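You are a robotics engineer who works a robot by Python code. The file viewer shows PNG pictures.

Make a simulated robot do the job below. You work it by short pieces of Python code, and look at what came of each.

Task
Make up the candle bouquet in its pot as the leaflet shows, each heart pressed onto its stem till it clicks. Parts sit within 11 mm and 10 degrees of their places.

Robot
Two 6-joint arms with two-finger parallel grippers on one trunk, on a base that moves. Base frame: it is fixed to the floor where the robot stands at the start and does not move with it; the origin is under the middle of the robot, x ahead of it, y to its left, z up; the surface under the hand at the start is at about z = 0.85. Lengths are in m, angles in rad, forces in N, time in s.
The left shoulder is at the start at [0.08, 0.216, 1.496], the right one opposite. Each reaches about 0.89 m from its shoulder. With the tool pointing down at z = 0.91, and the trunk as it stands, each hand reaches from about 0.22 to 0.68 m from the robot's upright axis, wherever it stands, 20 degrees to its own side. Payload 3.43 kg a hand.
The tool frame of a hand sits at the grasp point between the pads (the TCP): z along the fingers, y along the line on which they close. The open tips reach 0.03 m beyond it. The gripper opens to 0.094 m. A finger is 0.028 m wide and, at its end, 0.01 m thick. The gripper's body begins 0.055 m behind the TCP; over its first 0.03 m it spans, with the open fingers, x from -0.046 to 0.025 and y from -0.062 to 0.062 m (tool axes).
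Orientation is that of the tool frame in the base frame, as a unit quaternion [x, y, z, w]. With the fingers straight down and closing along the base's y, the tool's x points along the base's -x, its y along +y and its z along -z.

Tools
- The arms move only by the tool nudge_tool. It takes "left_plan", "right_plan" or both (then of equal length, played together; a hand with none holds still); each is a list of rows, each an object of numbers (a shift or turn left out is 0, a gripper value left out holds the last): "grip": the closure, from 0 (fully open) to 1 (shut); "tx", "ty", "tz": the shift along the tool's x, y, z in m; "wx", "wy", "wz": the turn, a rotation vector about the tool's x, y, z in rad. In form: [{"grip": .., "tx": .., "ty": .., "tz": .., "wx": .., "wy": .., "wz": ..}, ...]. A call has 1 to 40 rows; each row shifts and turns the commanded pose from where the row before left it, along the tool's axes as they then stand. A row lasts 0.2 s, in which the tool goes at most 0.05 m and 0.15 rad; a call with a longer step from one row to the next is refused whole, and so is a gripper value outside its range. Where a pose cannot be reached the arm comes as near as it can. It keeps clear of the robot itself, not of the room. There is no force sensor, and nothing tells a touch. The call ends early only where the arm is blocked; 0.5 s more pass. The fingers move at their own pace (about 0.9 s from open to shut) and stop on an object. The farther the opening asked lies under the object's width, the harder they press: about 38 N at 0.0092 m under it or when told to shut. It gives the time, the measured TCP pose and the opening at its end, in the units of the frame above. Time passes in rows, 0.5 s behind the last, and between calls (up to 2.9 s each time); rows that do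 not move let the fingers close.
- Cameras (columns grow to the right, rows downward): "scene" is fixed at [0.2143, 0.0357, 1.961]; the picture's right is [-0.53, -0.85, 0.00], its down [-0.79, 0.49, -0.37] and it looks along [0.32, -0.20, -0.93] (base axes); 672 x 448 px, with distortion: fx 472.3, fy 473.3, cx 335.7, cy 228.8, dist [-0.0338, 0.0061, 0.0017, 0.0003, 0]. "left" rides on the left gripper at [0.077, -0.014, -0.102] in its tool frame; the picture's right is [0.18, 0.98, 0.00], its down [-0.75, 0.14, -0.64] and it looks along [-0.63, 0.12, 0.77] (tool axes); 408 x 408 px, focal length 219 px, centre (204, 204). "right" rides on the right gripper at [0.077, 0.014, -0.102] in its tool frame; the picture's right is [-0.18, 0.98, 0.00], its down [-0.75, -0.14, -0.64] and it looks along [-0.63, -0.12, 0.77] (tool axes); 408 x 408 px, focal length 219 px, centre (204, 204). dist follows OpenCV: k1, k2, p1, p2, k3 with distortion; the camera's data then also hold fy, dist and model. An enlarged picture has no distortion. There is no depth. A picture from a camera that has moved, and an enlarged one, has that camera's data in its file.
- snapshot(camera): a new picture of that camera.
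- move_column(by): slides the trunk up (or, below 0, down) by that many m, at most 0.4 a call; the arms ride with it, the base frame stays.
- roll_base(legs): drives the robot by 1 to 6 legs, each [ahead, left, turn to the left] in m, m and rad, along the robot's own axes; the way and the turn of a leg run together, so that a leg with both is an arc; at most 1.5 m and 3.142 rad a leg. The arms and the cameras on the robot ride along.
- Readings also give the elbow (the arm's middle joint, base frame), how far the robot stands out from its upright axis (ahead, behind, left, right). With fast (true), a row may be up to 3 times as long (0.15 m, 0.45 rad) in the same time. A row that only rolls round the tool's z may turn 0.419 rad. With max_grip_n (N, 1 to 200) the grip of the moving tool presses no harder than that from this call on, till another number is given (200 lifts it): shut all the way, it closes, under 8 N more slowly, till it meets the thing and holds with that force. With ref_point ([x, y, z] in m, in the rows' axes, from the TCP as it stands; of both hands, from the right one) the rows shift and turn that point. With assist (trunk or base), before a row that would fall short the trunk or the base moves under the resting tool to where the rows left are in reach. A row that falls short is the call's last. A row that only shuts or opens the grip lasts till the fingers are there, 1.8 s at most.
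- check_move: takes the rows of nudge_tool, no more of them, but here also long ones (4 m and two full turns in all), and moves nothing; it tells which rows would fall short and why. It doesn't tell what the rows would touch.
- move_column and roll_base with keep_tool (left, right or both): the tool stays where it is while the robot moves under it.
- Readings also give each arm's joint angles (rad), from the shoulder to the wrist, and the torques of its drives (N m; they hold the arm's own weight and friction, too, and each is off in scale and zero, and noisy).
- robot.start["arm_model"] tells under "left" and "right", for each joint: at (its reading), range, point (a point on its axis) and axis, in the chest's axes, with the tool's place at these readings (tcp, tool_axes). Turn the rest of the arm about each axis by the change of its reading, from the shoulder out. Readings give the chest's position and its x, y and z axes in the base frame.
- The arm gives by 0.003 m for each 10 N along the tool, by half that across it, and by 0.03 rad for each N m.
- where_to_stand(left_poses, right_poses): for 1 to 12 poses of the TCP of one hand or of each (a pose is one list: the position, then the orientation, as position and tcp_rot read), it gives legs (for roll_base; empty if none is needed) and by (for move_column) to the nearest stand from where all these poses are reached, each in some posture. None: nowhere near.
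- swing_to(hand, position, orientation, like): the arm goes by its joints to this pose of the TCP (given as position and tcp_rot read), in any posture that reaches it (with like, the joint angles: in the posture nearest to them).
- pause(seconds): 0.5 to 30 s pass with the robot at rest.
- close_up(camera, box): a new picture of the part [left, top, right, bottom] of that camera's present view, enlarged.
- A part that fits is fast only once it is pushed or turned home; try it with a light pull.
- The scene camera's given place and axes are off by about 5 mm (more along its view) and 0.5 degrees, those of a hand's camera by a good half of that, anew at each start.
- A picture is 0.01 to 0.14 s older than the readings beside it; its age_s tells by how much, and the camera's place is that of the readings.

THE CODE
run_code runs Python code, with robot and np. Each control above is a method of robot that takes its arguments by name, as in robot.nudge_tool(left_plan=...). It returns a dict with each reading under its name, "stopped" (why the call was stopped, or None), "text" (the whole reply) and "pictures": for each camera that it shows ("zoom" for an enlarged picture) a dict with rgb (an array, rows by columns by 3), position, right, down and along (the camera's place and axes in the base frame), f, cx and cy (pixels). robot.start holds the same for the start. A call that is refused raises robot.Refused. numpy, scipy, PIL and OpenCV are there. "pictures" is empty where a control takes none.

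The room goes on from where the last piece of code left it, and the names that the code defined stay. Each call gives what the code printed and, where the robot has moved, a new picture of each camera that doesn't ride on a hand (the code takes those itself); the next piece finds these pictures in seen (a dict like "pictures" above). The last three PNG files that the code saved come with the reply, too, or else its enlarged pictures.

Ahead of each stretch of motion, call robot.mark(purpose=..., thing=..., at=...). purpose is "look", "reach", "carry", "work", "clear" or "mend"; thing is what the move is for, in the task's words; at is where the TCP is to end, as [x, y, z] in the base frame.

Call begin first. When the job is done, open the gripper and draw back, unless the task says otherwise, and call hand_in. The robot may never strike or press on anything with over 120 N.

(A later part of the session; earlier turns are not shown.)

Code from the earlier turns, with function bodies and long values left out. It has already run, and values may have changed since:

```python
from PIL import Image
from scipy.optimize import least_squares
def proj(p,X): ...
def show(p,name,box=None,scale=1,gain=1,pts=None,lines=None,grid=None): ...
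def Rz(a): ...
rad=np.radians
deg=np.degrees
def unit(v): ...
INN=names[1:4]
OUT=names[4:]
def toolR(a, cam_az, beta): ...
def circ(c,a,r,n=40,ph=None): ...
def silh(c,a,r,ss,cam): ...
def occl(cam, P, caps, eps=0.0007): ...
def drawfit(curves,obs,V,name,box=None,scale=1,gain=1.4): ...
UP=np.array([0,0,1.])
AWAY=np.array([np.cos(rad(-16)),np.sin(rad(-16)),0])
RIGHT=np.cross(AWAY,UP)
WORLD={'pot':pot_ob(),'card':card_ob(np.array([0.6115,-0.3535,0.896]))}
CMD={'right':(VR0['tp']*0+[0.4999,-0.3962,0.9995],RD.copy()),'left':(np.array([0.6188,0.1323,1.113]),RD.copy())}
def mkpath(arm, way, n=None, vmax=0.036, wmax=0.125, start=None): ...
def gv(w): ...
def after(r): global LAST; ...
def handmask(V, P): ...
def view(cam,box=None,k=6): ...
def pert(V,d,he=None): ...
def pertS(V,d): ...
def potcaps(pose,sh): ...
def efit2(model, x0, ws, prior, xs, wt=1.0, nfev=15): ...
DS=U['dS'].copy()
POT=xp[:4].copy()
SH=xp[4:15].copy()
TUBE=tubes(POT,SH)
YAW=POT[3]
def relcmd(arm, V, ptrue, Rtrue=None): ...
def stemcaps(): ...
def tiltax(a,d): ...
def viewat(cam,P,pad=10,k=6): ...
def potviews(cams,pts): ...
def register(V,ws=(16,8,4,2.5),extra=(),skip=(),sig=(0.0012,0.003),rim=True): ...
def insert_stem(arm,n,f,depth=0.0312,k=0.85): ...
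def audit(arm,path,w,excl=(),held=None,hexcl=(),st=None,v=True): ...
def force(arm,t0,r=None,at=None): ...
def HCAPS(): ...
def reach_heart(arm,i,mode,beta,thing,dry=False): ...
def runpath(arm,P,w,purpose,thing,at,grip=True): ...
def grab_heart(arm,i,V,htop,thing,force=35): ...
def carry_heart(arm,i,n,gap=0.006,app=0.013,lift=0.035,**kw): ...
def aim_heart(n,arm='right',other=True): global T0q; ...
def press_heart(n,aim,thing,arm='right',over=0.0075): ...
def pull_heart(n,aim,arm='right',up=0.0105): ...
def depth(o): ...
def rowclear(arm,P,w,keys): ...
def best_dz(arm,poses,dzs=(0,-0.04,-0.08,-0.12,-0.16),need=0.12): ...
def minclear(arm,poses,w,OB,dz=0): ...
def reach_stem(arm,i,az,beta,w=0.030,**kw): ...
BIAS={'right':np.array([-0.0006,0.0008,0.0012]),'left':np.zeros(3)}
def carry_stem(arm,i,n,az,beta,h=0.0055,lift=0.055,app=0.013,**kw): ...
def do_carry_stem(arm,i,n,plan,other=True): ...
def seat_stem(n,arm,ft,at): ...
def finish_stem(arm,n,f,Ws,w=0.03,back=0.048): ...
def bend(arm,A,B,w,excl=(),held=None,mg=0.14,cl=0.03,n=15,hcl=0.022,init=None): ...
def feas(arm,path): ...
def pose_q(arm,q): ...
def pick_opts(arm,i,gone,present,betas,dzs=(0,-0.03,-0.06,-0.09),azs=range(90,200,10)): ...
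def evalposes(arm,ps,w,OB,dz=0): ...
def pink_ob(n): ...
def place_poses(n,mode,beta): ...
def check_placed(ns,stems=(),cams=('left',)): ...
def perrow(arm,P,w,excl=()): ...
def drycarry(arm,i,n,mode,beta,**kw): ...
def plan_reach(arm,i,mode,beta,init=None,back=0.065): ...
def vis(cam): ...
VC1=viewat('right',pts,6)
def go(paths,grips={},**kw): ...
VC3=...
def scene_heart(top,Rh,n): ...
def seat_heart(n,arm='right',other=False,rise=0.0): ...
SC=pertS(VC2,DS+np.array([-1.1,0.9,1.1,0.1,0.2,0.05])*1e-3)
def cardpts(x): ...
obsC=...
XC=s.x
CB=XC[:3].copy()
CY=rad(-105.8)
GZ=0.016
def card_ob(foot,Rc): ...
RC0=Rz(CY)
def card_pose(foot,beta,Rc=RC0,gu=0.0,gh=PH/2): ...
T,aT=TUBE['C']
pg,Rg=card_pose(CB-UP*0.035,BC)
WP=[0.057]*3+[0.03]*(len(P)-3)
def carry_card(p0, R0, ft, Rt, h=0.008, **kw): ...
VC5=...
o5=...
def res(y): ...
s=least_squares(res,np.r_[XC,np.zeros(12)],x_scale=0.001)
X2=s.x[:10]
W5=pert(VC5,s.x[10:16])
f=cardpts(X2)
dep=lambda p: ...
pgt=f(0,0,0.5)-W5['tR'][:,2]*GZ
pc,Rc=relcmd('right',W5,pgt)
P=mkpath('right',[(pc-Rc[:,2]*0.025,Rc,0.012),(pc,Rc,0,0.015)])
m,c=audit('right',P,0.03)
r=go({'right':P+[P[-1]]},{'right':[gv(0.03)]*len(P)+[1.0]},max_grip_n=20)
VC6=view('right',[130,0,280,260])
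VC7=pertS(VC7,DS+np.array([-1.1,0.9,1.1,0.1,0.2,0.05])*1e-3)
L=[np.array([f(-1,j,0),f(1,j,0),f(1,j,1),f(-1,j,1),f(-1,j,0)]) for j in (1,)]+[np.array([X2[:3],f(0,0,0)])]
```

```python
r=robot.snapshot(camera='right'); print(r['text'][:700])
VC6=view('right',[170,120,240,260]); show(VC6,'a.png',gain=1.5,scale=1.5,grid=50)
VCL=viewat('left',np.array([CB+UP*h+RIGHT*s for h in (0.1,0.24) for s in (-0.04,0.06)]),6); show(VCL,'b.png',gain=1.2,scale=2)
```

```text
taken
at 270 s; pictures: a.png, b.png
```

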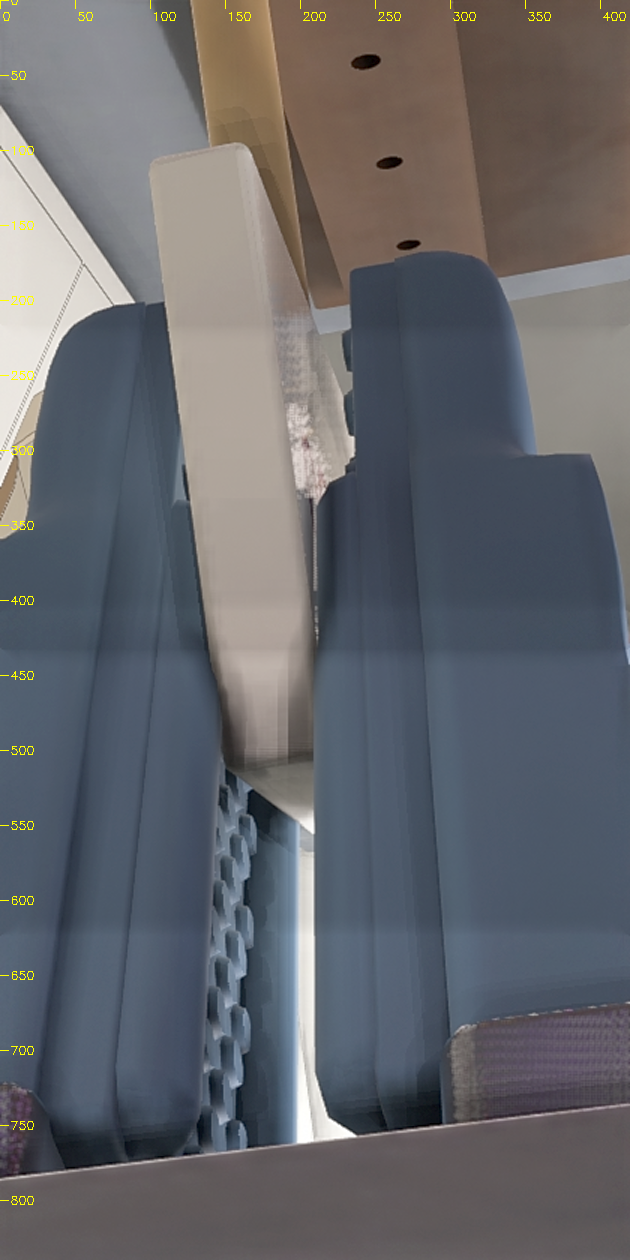

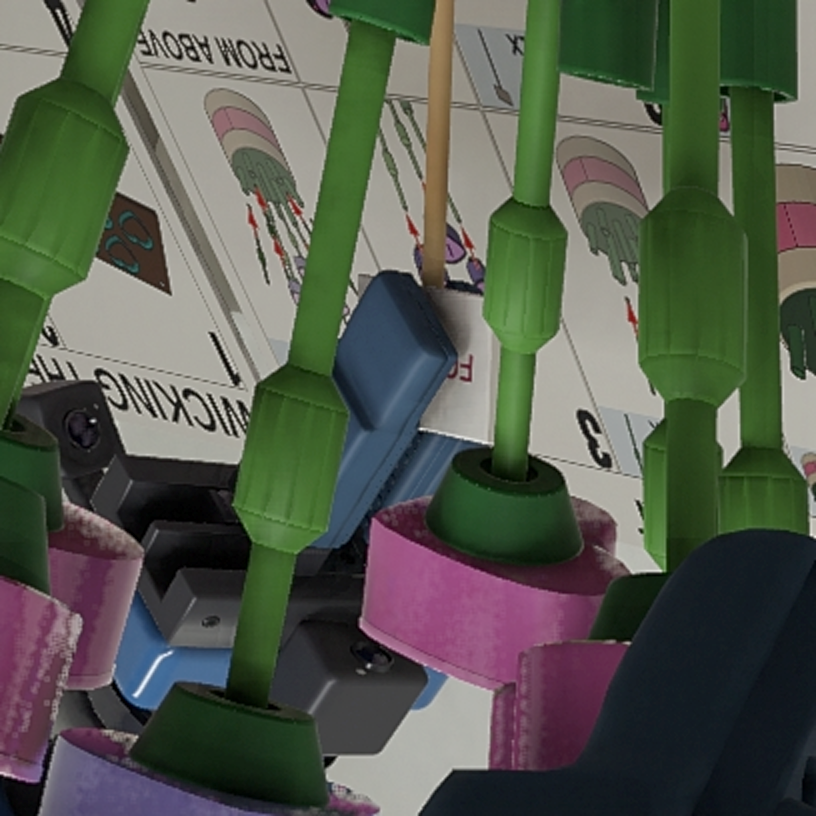

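```python
tp=VC6['tp']+(W5['tp']-VC5['tp']); tR=W5['tR']@VC5['tR'].T@VC6['tR']
axc=unit(np.array([X2[8],X2[9],1])*[0.5,0.5,1]); foot=f(0,0,0)-axc*0.1703
ucol=tR@np.array([0,1,0]); uu=unit(np.cross(axc,ucol)); uu=uu*np.sign(uu@RIGHT); RCn=np.c_[uu,np.cross(axc,uu),axc]
ft=tR.T@(foot-tp); Rt=tR.T@RCn; print(ft,Rt.round(3),tp-CMD['right'][0])
off=tp-CMD['right'][0]; p0,R0=CMD['right']; dRr=R0@tR.T
R1=RC0@Rt.T; H=card_ob(ft,Rt)
at_c=lambda d,z:(T+RIGHT*d+UP*z-R1@ft-BIAS['right'],R1)
A=(p0+UP*0.054,R0); B=at_c(0.15,-0.025)
P=mkpath('right',[(*A,0.014,0.02),(*B,0)]); m,c=audit('right',P,0.01,excl=['card'],held=H,hexcl=['card','rack']); print(feas('right',P)); print(np.array([p+R@ft for p,R in P]).round(3))
assert m>0.08 and c>0.02
runpath('right',P,0,'carry','card',at_c(0,-0.03)[0],grip=False); WORLD.pop('card')
V=view('right',[130,0,280,260]); show(V,'a.png',gain=1.2,scale=0.7)
fp=V['tp']+V['tR']@ft; ax=V['tR']@Rt[:,2]
Ws=potviews(['left','scene'],[fp+d*0.02 for d in (AWAY,-AWAY,RIGHT,-UP)]+[fp+ax*0.12])
for W_,nm in zip(Ws,('b.png','c.png')): show(W_,nm,gain=1.2,lines=[proj(W_,np.array([fp,fp+ax*0.17]))])
```

```text
[ 0.1257 -0.0023  0.1571] [[ 0.752 -0.005 -0.659]
 [-0.    -1.     0.008]
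 [-0.659 -0.006 -0.752]] [0.0009 0.0028 0.0018]
right: 13 rows, margin 0.11 at 11.5 (end 0.11), clear 77 mm hO330 at 12, joint step 0.21
 held: 80 82 85 89 91 100 109 123 135 149 161 147 134 121 109 98 88 81 74 70 67 64 61 57 54
(True, 'every row is in reach')
[[ 0.612 -0.365  0.867]
 [ 0.612 -0.365  0.884]
 [ 0.612 -0.365  0.902]
 [ 0.602 -0.349  0.917]
 [ 0.583 -0.322  0.925]
 [ 0.565 -0.295  0.932]
 [ 0.546 -0.268  0.94 ]
 [ 0.528 -0.241  0.947]
 [ 0.509 -0.214  0.955]
 [ 0.491 -0.187  0.962]
 [ 0.475 -0.164  0.969]
 [ 0.464 -0.149  0.973]
 [ 0.46  -0.142  0.975]]
right t 273.1 at [0.4577, -0.1517, 1.178] err mm [ 0.5 -0.9  2.1] mrad [ 1.  2. -2.] grip 0.0097 chest z 1.5029
n 408 of 920 median 0.33 inl 0.91
left pose fix [ 1.6  0.9  1.3  0.5 -0.  -0.6]
n 387 of 1040 median 0.19 inl 1.0
scene pose fix [-0.9  0.8  0.6  0.1  0.1  0.1]
at 273 s; pictures: scene, a.png, b.png, c.png
```

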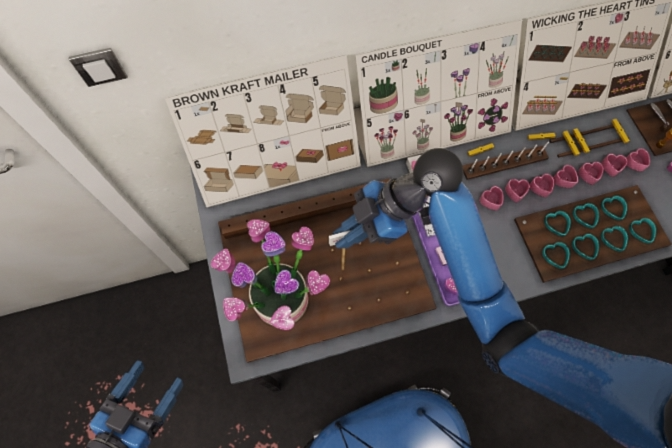

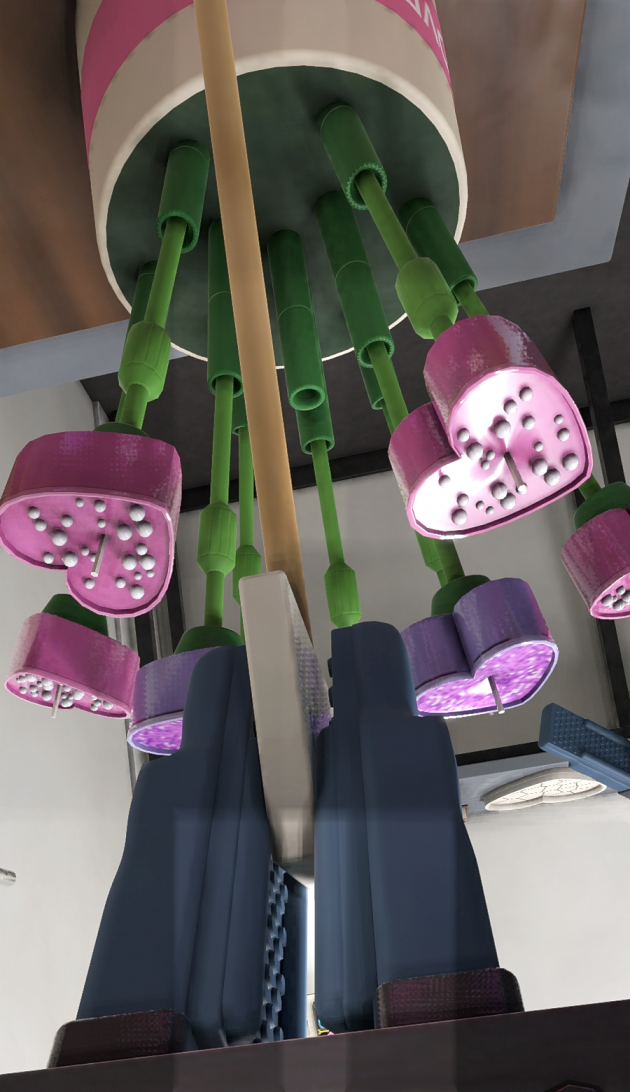

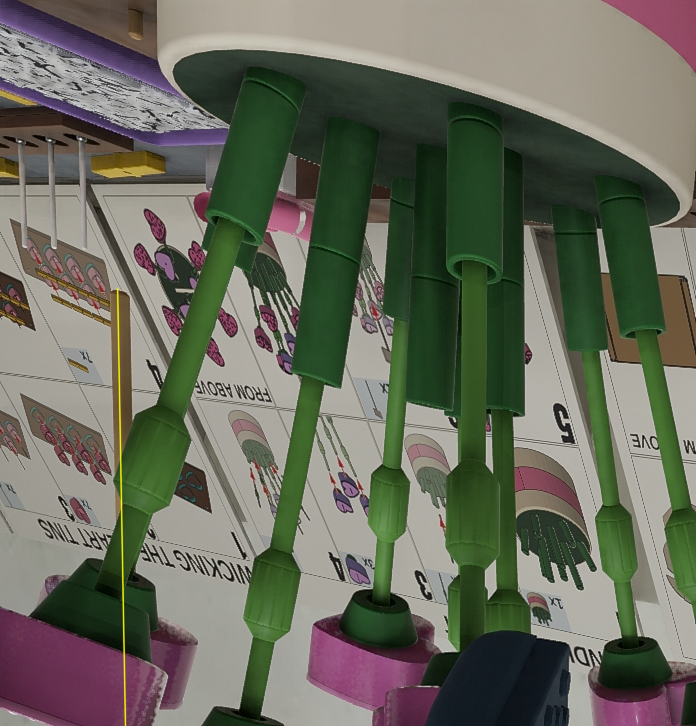

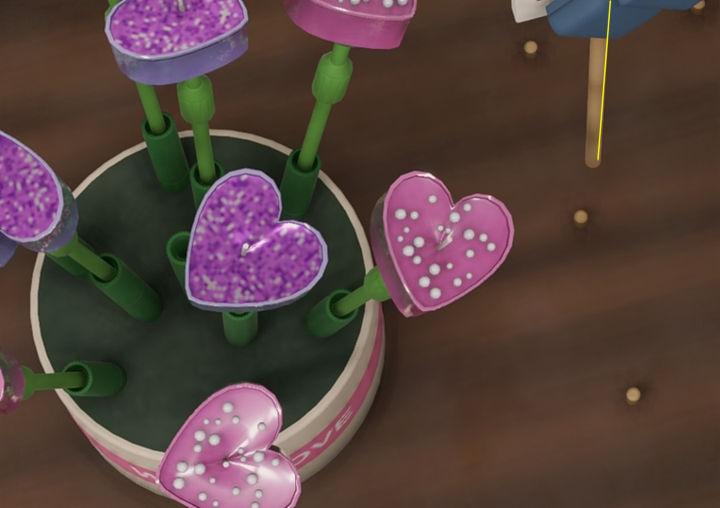

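```python
RS=0.00285
def fit_stick(own=True,sig=(0.002,0.008),ws=(10,5,2.5),hs=(0.002,0.15)):
    V=view('right',[110,0,300,170]); fp=V['tp']+V['tR']@ft; ax=V['tR']@Rt[:,2]; ex=HCAPS()+[(fp,fp+ax*0.17,0.004),(fp+ax*0.168,fp+ax*0.21,0.03)]
    W=register(V,extra=ex); fp=W['tp']+W['tR']@ft; ax=W['tR']@Rt[:,2]
    Ws=([W] if own else [])
    for c in ('left','scene'):
        Vc=viewat(c,np.array([T_ for T_,_ in TUBE.values()]+[fp+d*0.02 for d in (AWAY,-AWAY,RIGHT,-UP)]+[fp+ax*0.15]+[POT[:3]+d*0.062 for d in (AWAY,-AWAY,RIGHT,-RIGHT)]),8)
        Ws.append(register(Vc,extra=ex,rim=c=='scene',sig=(0.0012,0.003) if c!='scene' else (0.001,0.0005)))
    caps=potcaps(POT,SH)+stemcaps()+HCAPS()
    def mdl(x,full):
        a=tiltax(ax,x[3:5]); c=fp+x[:3]; out=[]
        for V_ in Ws:
            cam=V_['position']; P,E,Tn=silh(c,a,RS+x[5],np.linspace(*hs,60),cam)
            out.append((V_,P,E,Tn,'rb',-1,1.5,(~occl(cam,P,caps)&~handmask(V_,P)&~occl(cam,P,[(c+a*0.169,c+a*0.205,0.029)])) if full else None))
            P,E,Tn=circ(c,a,RS-0.0004,28)
            out.append((V_,P,E,Tn,'rb',-1,1.5,(~occl(cam,P,caps)&((E@unit(cam-c))*np.sign((cam-c)@a)>0.5*np.linalg.norm(np.cross(a,unit(cam-c))))) if full else None))
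        return out
    x,sd,obs=efit2(mdl,np.zeros(6),ws,lambda x:x/np.r_[[sig[0]]*3,[sig[1]]*2,0.0002],1e-3,wt=0.7)
    c=fp+x[:3]; a=tiltax(ax,x[3:5]); print('fix',(x*1000).round(2),'sd',(sd*1000).round(2),'foot rel. mouth (right,away,up) mm',(1000*np.array([RIGHT,AWAY,UP])@(c-T)).round(2),'lean deg',deg(np.array([RIGHT,AWAY])@a).round(2))
    for V_,nm in zip(Ws[::-1],('c.png','b.png','a.png')): drawfit(mdl(x,False),obs,V_,nm)
    return c,a,W,Ws
T,aT=TUBE['C']
c_,a_,W,Ws=fit_stick()
print(W['tp']-CMD['right'][0])
```

```text
n 490 of 1040 median 0.45 inl 0.98
right pose fix [ 1.8  2.1  0.  -1.6  1.5 -0.2]
n 407 of 920 median 0.32 inl 0.89
left pose fix [ 1.5  1.   1.2  0.2 -0.5 -0.7]
n 386 of 1040 median 0.2 inl 1.0
scene pose fix [-0.9  0.8  0.6  0.1  0.2  0.1]
n 201 of 444 median 0.2 inl 1.0
fix [-1.25  0.27  1.21 -2.24 -3.3  -0.05] sd [0.06 0.11 0.15 0.6  2.21 0.02] foot rel. mouth (right,away,up) mm [149.11  -0.75 -22.41] lean deg [-0.17  0.23]
[0.0005 0.0015 0.0026]
at 273 s; pictures: c.png, b.png, a.png
```

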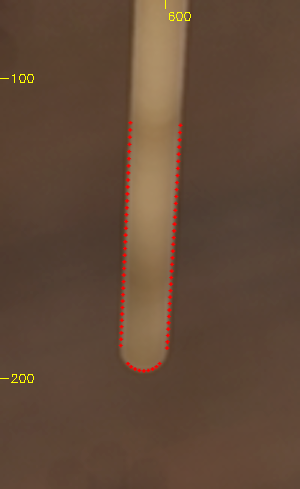

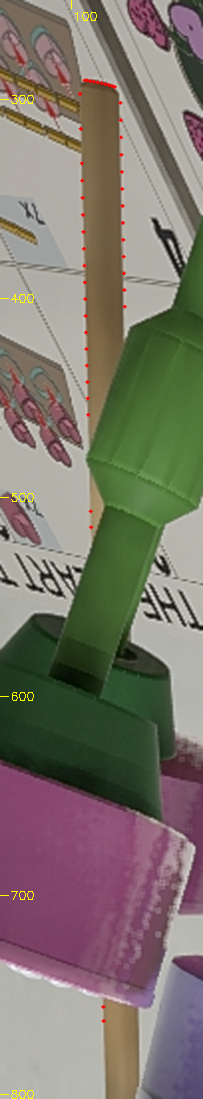

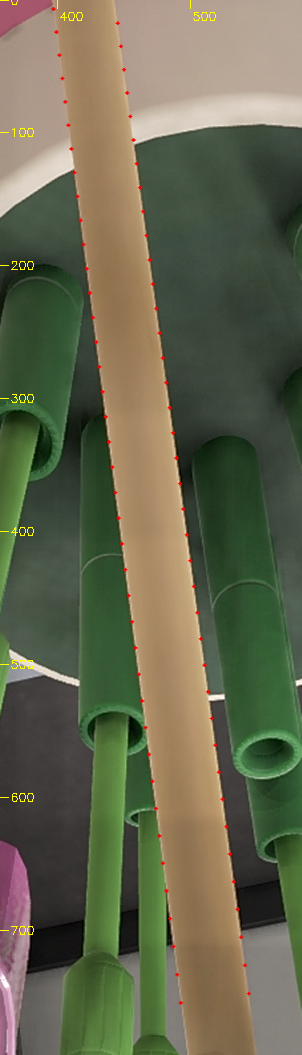

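```python
ft=W['tR'].T@(c_-W['tp']); a_t=W['tR'].T@a_; ut=unit(Rt[:,0]-a_t*(Rt[:,0]@a_t)); Rt=np.c_[ut,np.cross(a_t,ut),a_t]
p0,R0=CMD['right']; H=card_ob(ft,Rt)
at_c=lambda d,z:(p0+(T+RIGHT*d+UP*z-c_),R0)
P=mkpath('right',[(*at_c(0.08,0.004),0.04,0.035),(*at_c(0.035,0.016),0.02,0.028),(*at_c(0,0.016),0.008,0.015),(*at_c(0,0.0055),0,0.008)])
m,c=audit('right',P,0.01,held=H); print(feas('right',P)); print((1000*np.array([np.array([RIGHT,AWAY,UP])@(p-p0+c_-T) for p,R in P])).round())
assert m>0.08 and c>0.02
runpath('right',P,0,'carry','card',at_c(0,-0.03)[0],grip=False)
c_,a_,W,Ws=fit_stick(sig=(0.001,0.003))
```

```text
right: 9 rows, margin 0.11 at 0 (end 0.27), clear 50 mm hI60 at 8, joint step 0.06
 held: 48 43 38 32 25 19 17 21 19 14 12 13 9pot 5pot 1pot -1pot -3pot
(True, 'every row is in reach')
[[143.  -1. -20.]
 [127.  -1. -14.]
 [101.  -0.  -4.]
 [ 71.  -0.   6.]
 [ 46.   0.  13.]
 [ 24.  -0.  16.]
 [ 10.   0.  16.]
 [  0.   0.  11.]
 [ -0.  -0.   5.]]
right t 275.2 at [0.5012, -0.0086, 1.2062] err mm [ 2.1 -0.9  2.4] mrad [1. 1. 0.] grip 0.0097 chest z 1.5029
n 0 of 1040 median nan inl nan
right pose fix [0. 0. 0. 0. 0. 0.]
n 419 of 920 median 0.32 inl 0.88
left pose fix [ 1.6  0.9  1.2  0.3 -0.1 -0.7]
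n 323 of 1040 median 0.22 inl 0.99
scene pose fix [-0.8  0.8  0.4  0.1  0.2  0.1]
n 182 of 444 median 0.23 inl 0.9
fix [ 0.33  1.71  0.25 -1.84 -3.27 -0.01] sd [0.07 0.14 0.13 0.62 2.2  0.02] foot rel. mouth (right,away,up) mm [-0.28  0.22  5.73] lean deg [-0.35  0.39]
at 275 s; pictures: scene, c.png, b.png, a.png
```

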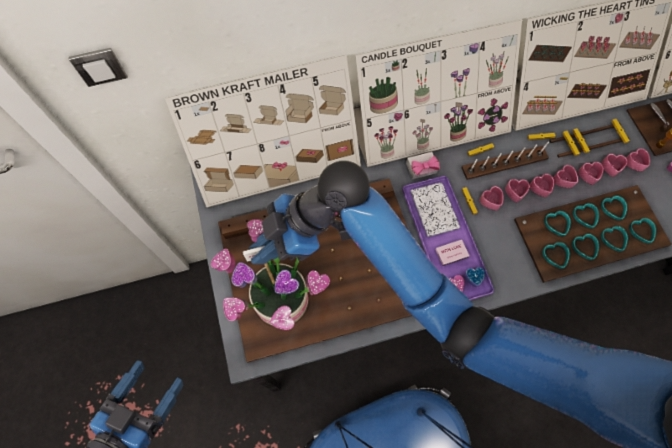

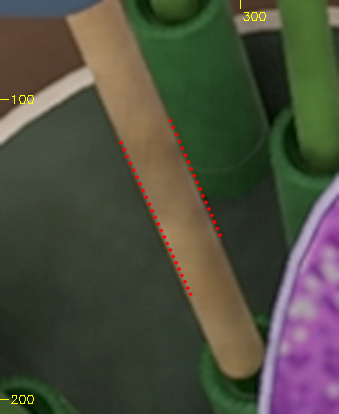

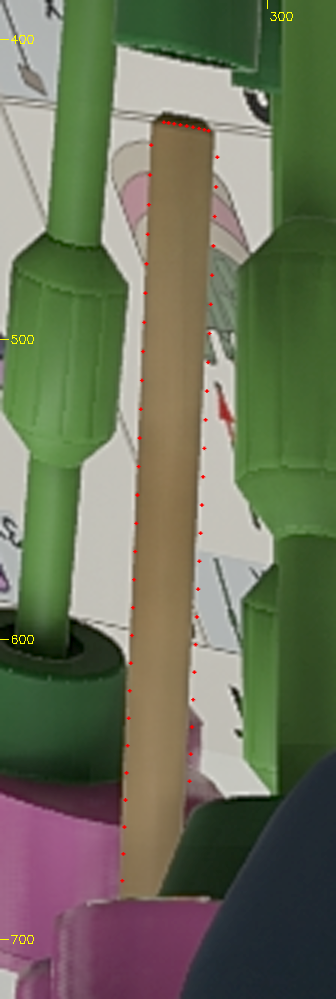

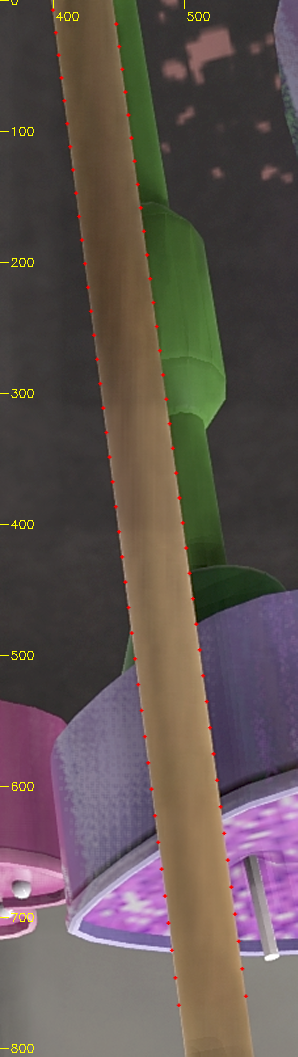

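```python
c_,a_,W,Ws=fit_stick(own=False,sig=(0.002,0.004),ws=(14,7,4,2.5))
q=proj(Ws[0],T); show(Ws[0],'a.png',box=[q[0]-60,q[1]-60,q[0]+60,q[1]+100],scale=5,gain=1.4,lines=[proj(Ws[0],np.array([T-UP*0.02,T+UP*0.05]))])
```

```text
n 0 of 1040 median nan inl nan
right pose fix [0. 0. 0. 0. 0. 0.]
n 413 of 920 median 0.31 inl 0.9
left pose fix [ 1.6  0.9  1.2  0.4 -0.1 -0.7]
n 322 of 1040 median 0.23 inl 0.99
scene pose fix [-0.8  0.8  0.4  0.1  0.2  0.1]
n 101 of 296 median 0.21 inl 1.0
fix [-0.02  2.15  0.29 -0.39  0.85 -0.14] sd [0.13 0.2  0.12 3.01 2.74 0.05] foot rel. mouth (right,away,up) mm [-0.61 -0.24  5.77] lean deg [-0.12  0.3 ]
at 275 s; pictures: c.png, b.png, a.png
```

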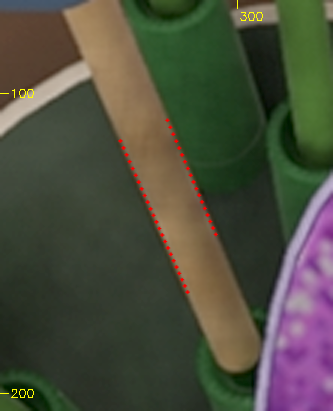

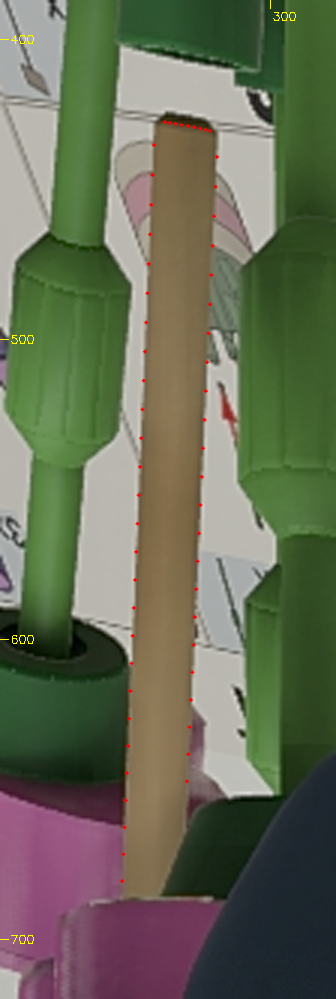

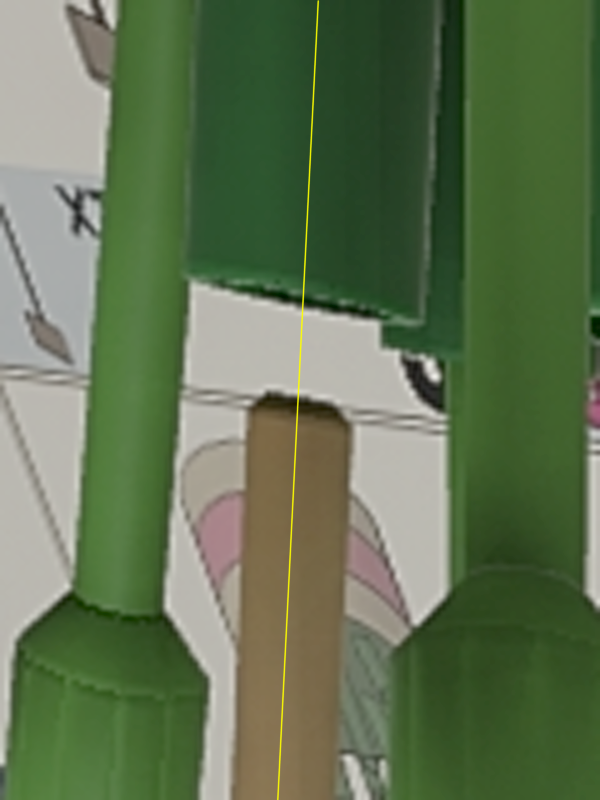

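```python
T0q=np.array(LAST['right_joint torques']); z0=LAST['right_position'][2]; fb=c_-UP*0.0008
r=insert_stem('right','C',fb,depth=0.0312)
print('force',force('right',T0q).round(1),'hand sank mm',round(1000*(z0-r['right_position'][2]),1),'depth',round(1000*(z0-r['right_position'][2]-(fb-T)[2]),1))
V=view('right',[130,0,280,260]); show(V,'a.png',gain=1.2,scale=0.7)
Ws=potviews(['left'],[T+UP*0.22+d*0.04 for d in (AWAY,-AWAY)]); show(Ws[0],'b.png',gain=1.3)
```

```text
right t 276.4 at [0.5007, -0.0092, 1.171] err mm [ 1.6 -0.9  3.4] mrad [3. 0. 2.] grip 0.0097 chest z 1.503
torque change [ 0.32 -1.7   0.49 -0.92 -0.21 -0.13 -0.09]
force [ 0.2 -0.2 -2.7] hand sank mm 35.2 depth 30.2
n 411 of 920 median 0.3 inl 0.89
left pose fix [ 1.7  0.9  1.2  0.4  0.1 -0.6]
at 276 s; pictures: scene, a.png, b.png
```

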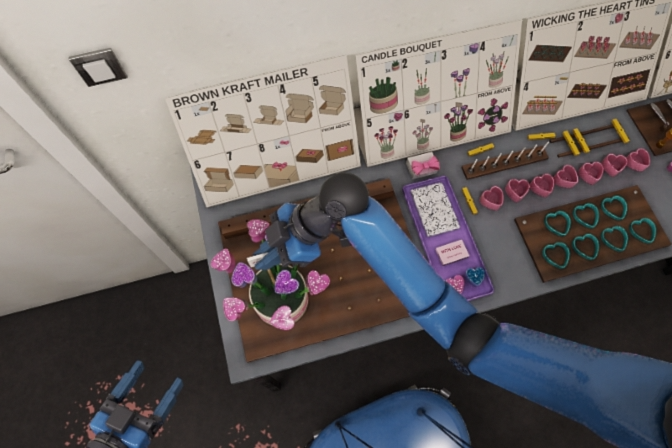

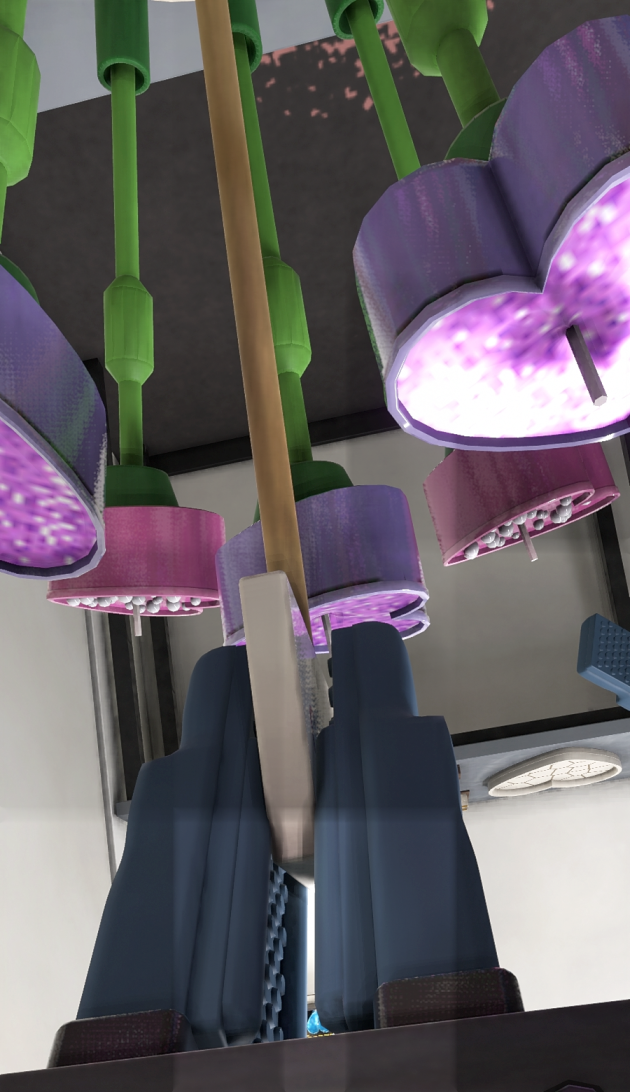

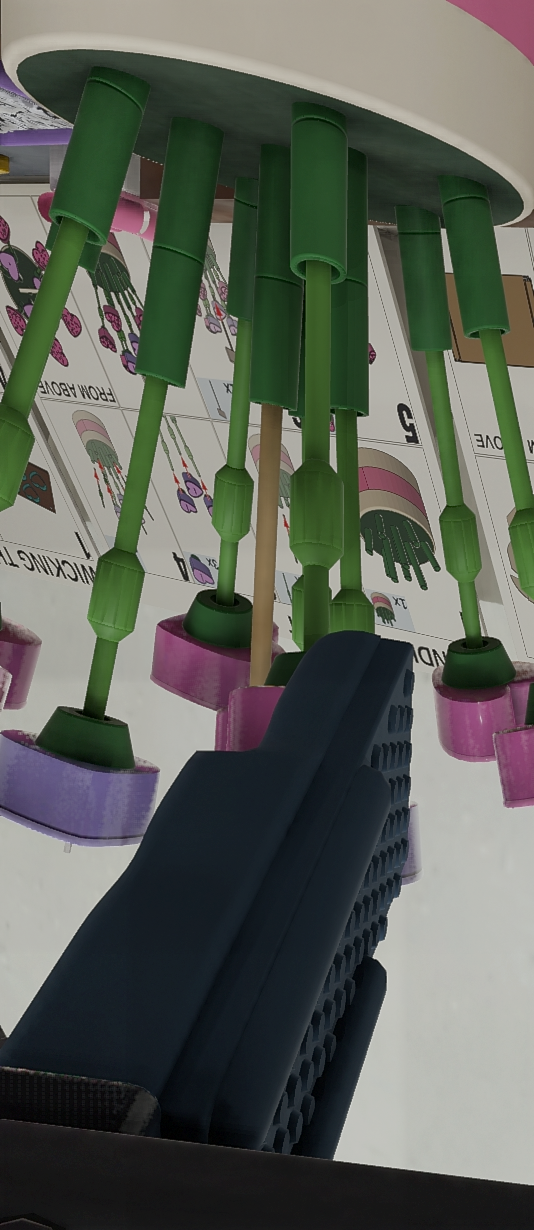

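```python
pc,Rc=CMD['right']; z1=LAST['right_position'][2]
robot.mark(purpose='work',thing='card',at=pc.tolist())
r=go({'right':[(pc-UP*0.002,Rc)]}); print('force',force('right',T0q).round(1),'hand sank mm',round(1000*(z1-r['right_position'][2]),1))
V=view('right',[130,0,280,260]); show(V,'a.png',gain=1.2,scale=0.7)
```

```text
right t 276.7 at [0.5007, -0.0093, 1.171] err mm [ 1.6 -1.   5.4] mrad [ 4. -0.  3.] grip 0.0097 chest z 1.5023
force [-0.7 -1.2 -5.3] hand sank mm 0.0
at 277 s; pictures: scene, a.png
```

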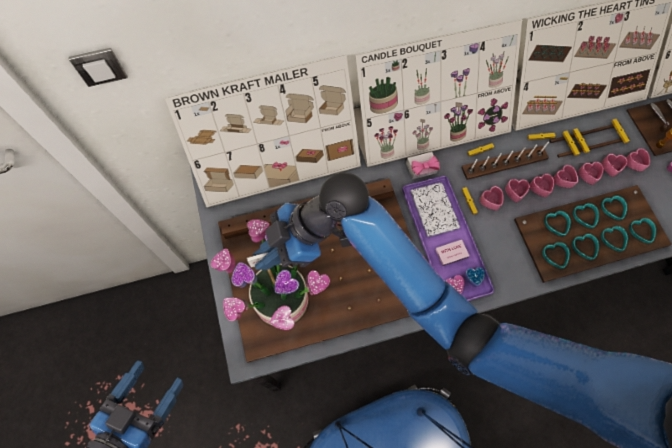

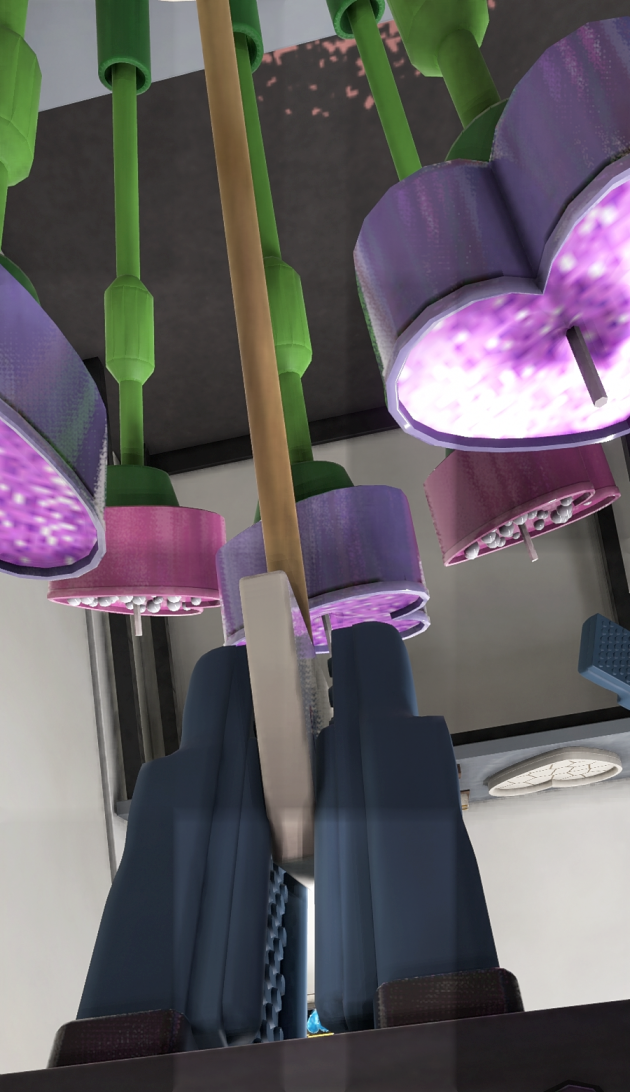

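```python
WORLD['card']=card_ob(T-UP*0.03,RC0)
p0,R0=CMD['right']; pe=T+RIGHT*0.20+UP*0.20; Re=toolR(UP,CY,rad(58))
P=mkpath('right',[(p0-R0[:,2]*0.05,R0,0.012,0.02),(p0-R0[:,2]*0.062+RIGHT*0.035,toolR(UP,CY,rad(47)),0.03),(pe,Re)])
WP=[0.04]*(len(P)-4)+[0.08]*4
m,c=audit('right',[(p0,R0)]+P,[0.04]+WP); perrow('right',P,0.04); print(feas('right',P)); print(np.array([p for p,_ in P]).round(3))
assert m>0.06 and c>0.006 and feas('right',P)[0]
robot.mark(purpose='clear',thing='card',at=pe.tolist())
r=go({'right':[(p0,R0)]+P},{'right':[gv(0.04)]+[gv(w_) for w_ in WP]})
Ws=check_placed(INN+OUT,(),cams=('left','right'))
```

```text
right: 10 rows, margin 0.18 at 9 (end 0.18), clear 10 mm hI60 at 0, joint step 0.10
0.33/15card 0.28/15card 0.23/15card 0.22/29 0.22/54 0.21/85 0.20/103 0.19/112 0.18/116
(True, 'every row is in reach')
[[ 0.498 -0.013  1.172]
 [ 0.495 -0.025  1.185]
 [ 0.491 -0.038  1.2  ]
 [ 0.483 -0.066  1.209]
 [ 0.473 -0.099  1.21 ]
 [ 0.463 -0.133  1.207]
 [ 0.454 -0.163  1.204]
 [ 0.448 -0.182  1.202]
 [ 0.446 -0.19   1.201]]
right t 279.5 at [0.4471, -0.1908, 1.2024] err mm [ 1.2 -1.1  1.3] mrad [ 4.  5. -0.] grip 0.0798 chest z 1.5019
n 411 of 920 median 0.32 inl 0.9
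left pose fix [ 1.6  0.8  1.3  0.7  0.2 -0.7]
n 302 of 920 median 0.34 inl 0.94
right pose fix [ 0.8  2.4  0.1 -1.6 -2.4  0.1]
n 374 of 1040 median 0.2 inl 0.98
scene pose fix [-0.8  0.7  0.5  0.1  0.2 -0. ]
n 56 of 60 median 0.25 inl 1.0
>> I180 off nominal mm 5.4 tilt deg 2.0 turn deg 1.5
n 47 of 60 median 0.29 inl 1.0
>> I60 off nominal mm 5.9 tilt deg 2.2 turn deg -0.1
n 56 of 60 median 0.28 inl 1.0
>> I300 off nominal mm 5.2 tilt deg 2.0 turn deg -3.1
n 55 of 60 median 0.2 inl 1.0
>> O90 off nominal mm 5.7 tilt deg 2.2 turn deg 1.3
n 56 of 60 median 0.21 inl 1.0
>> O30 off nominal mm 5.6 tilt deg 2.1 turn deg -0.5
n 56 of 60 median 0.2 inl 1.0
>> O330 off nominal mm 5.3 tilt deg 2.0 turn deg -1.2
n 52 of 60 median 0.38 inl 1.0
>> O270 off nominal mm 5.0 tilt deg 1.9 turn deg 0.7
n 56 of 60 median 0.44 inl 1.0
>> O210 off nominal mm 5.2 tilt deg 2.0 turn deg 0.2
n 56 of 60 median 0.21 inl 0.96
>> O150 off nominal mm 5.8 tilt deg 2.2 turn deg -1.6
at 280 s; pictures: scene, c.png, b.png, a.png
```

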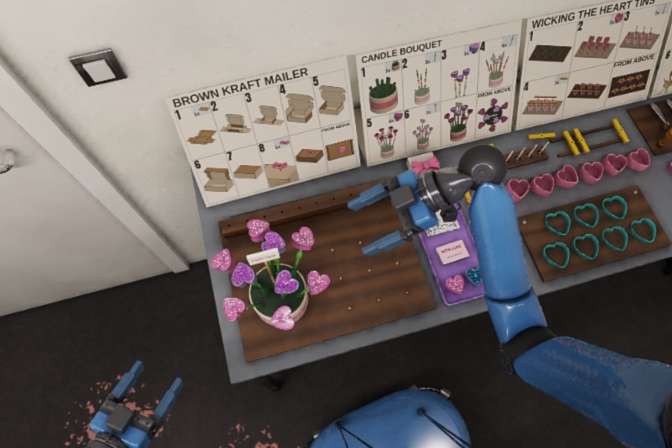

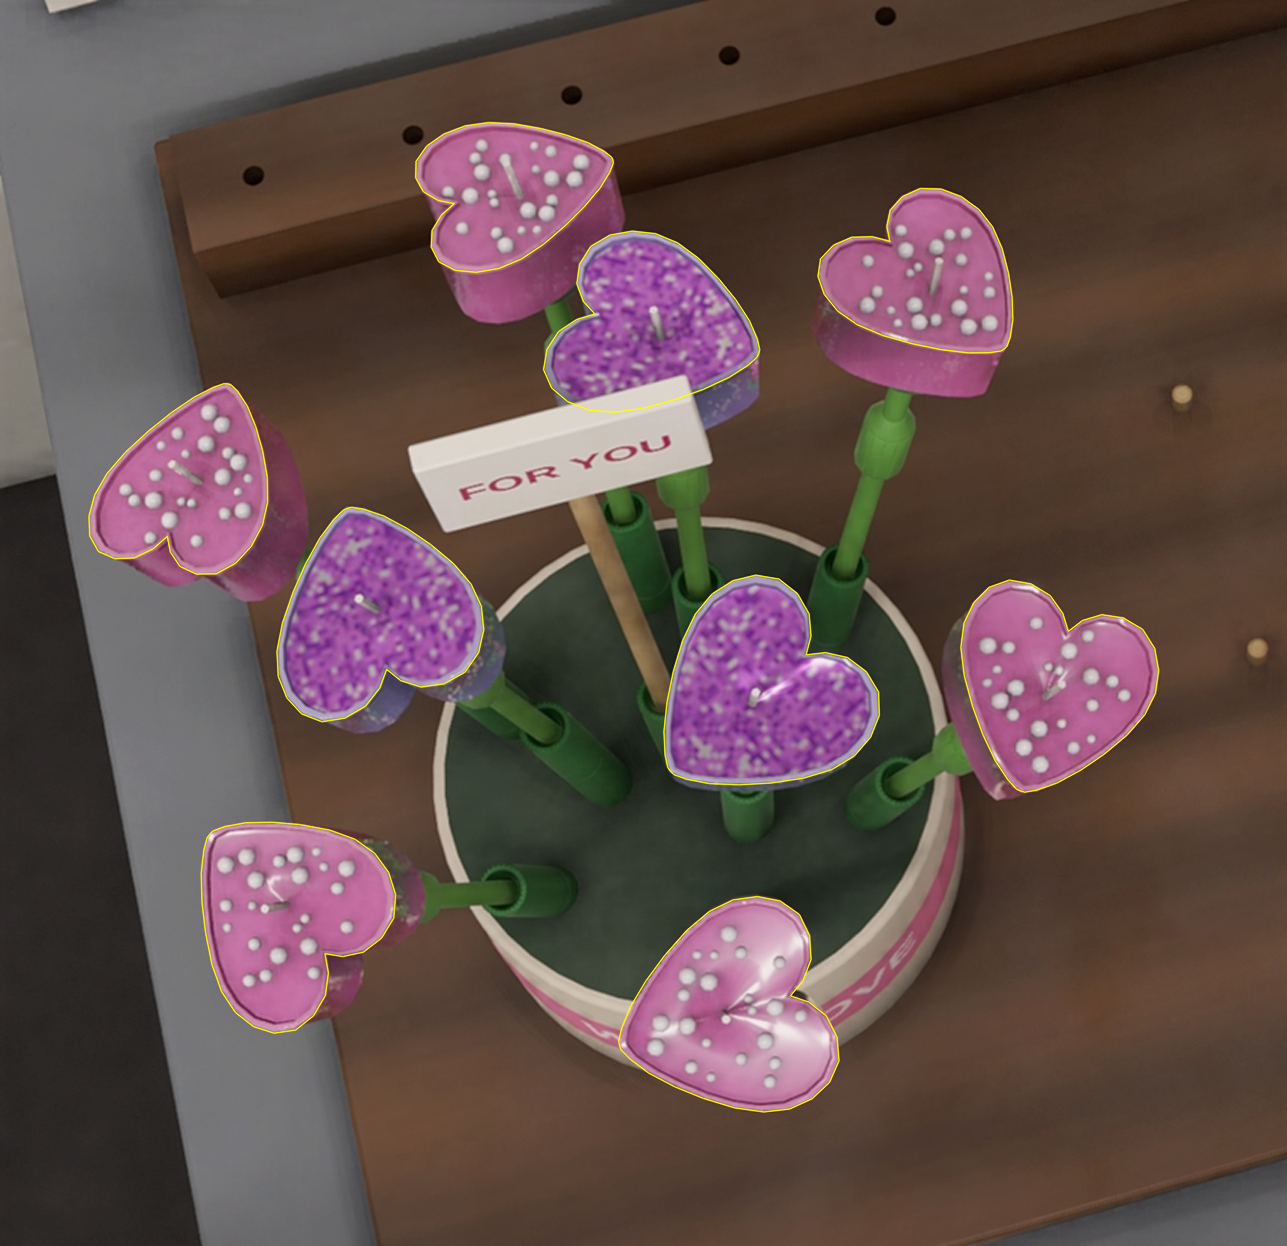

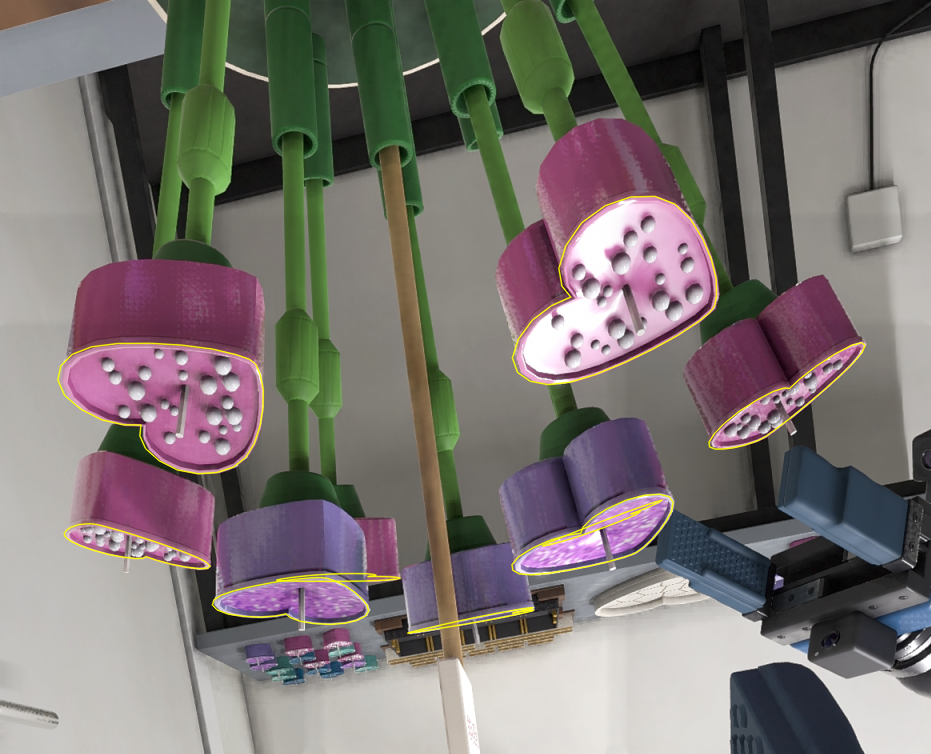

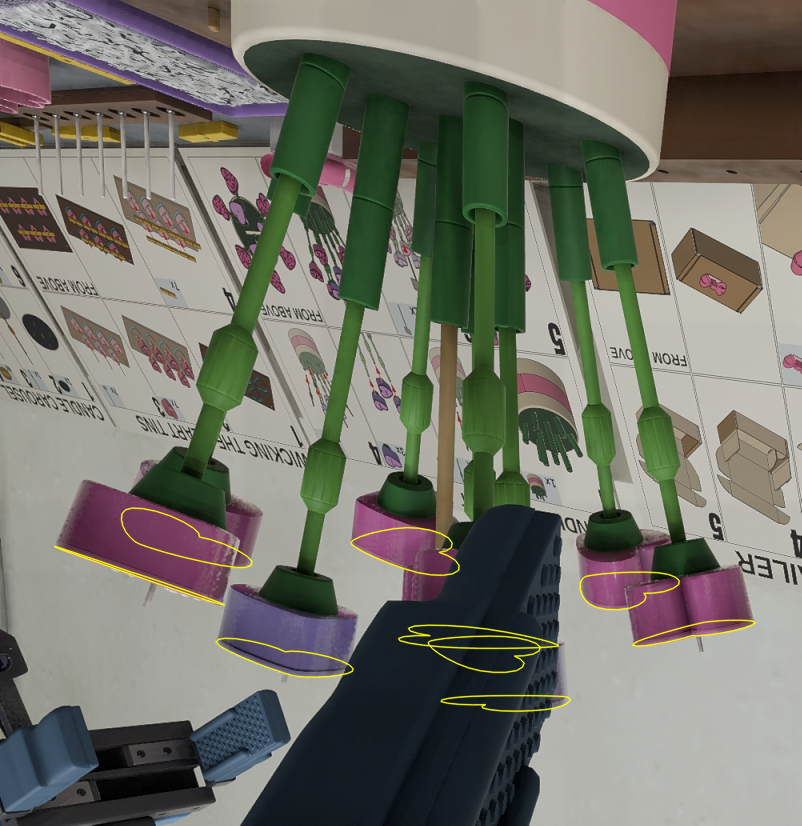

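```python
Sc=Ws[-1]; oc=[((-1,-1,1),(408,447)),((1,-1,1),(687,375)),((-1,1,0),(444,532)),((1,1,0),(712,462))]
def fx(y):
    return cardpts(np.r_[T-UP*0.030,y[0],0.0561,0.0356,0.0057,0.1703,y[1],y[2]])
s=least_squares(lambda y:np.concatenate([proj(Sc,fx(y)(*c))-np.array(q)/1.5 for c,q in oc]),[CY,0,0],x_scale=0.01)
print('card yaw off deg',deg(s.x[0]-YAW).round(2),'lean deg',deg(np.hypot(*s.x[1:])).round(2),'plate centre off mm',(1000*np.hypot(*s.x[1:])*0.188).round(1),s.fun.round(1))
z=robot.close_up(camera='scene',box=[465,85,525,140])['pictures']['zoom']['rgb']; show(z,'a.png',gain=1.3,scale=1.5)
z=robot.close_up(camera='scene',box=[200,205,345,345])['pictures']['zoom']['rgb']; show(z,'b.png',gain=1.2,scale=1.5)
a0=robot.start['pictures']['scene']['rgb']; a1=robot.snapshot(camera='scene')['pictures']['scene']['rgb']
Image.fromarray(np.concatenate([a0,a1],0)).resize((1008,1344)).save('c.png')
```

```text
card yaw off deg -0.12 lean deg 1.89 plate centre off mm 6.2 [-0.8 -0.7 -0.  -0.9 -0.1  1.   1.2  0.8]
at 280 s; pictures: a.png, b.png, c.png
```

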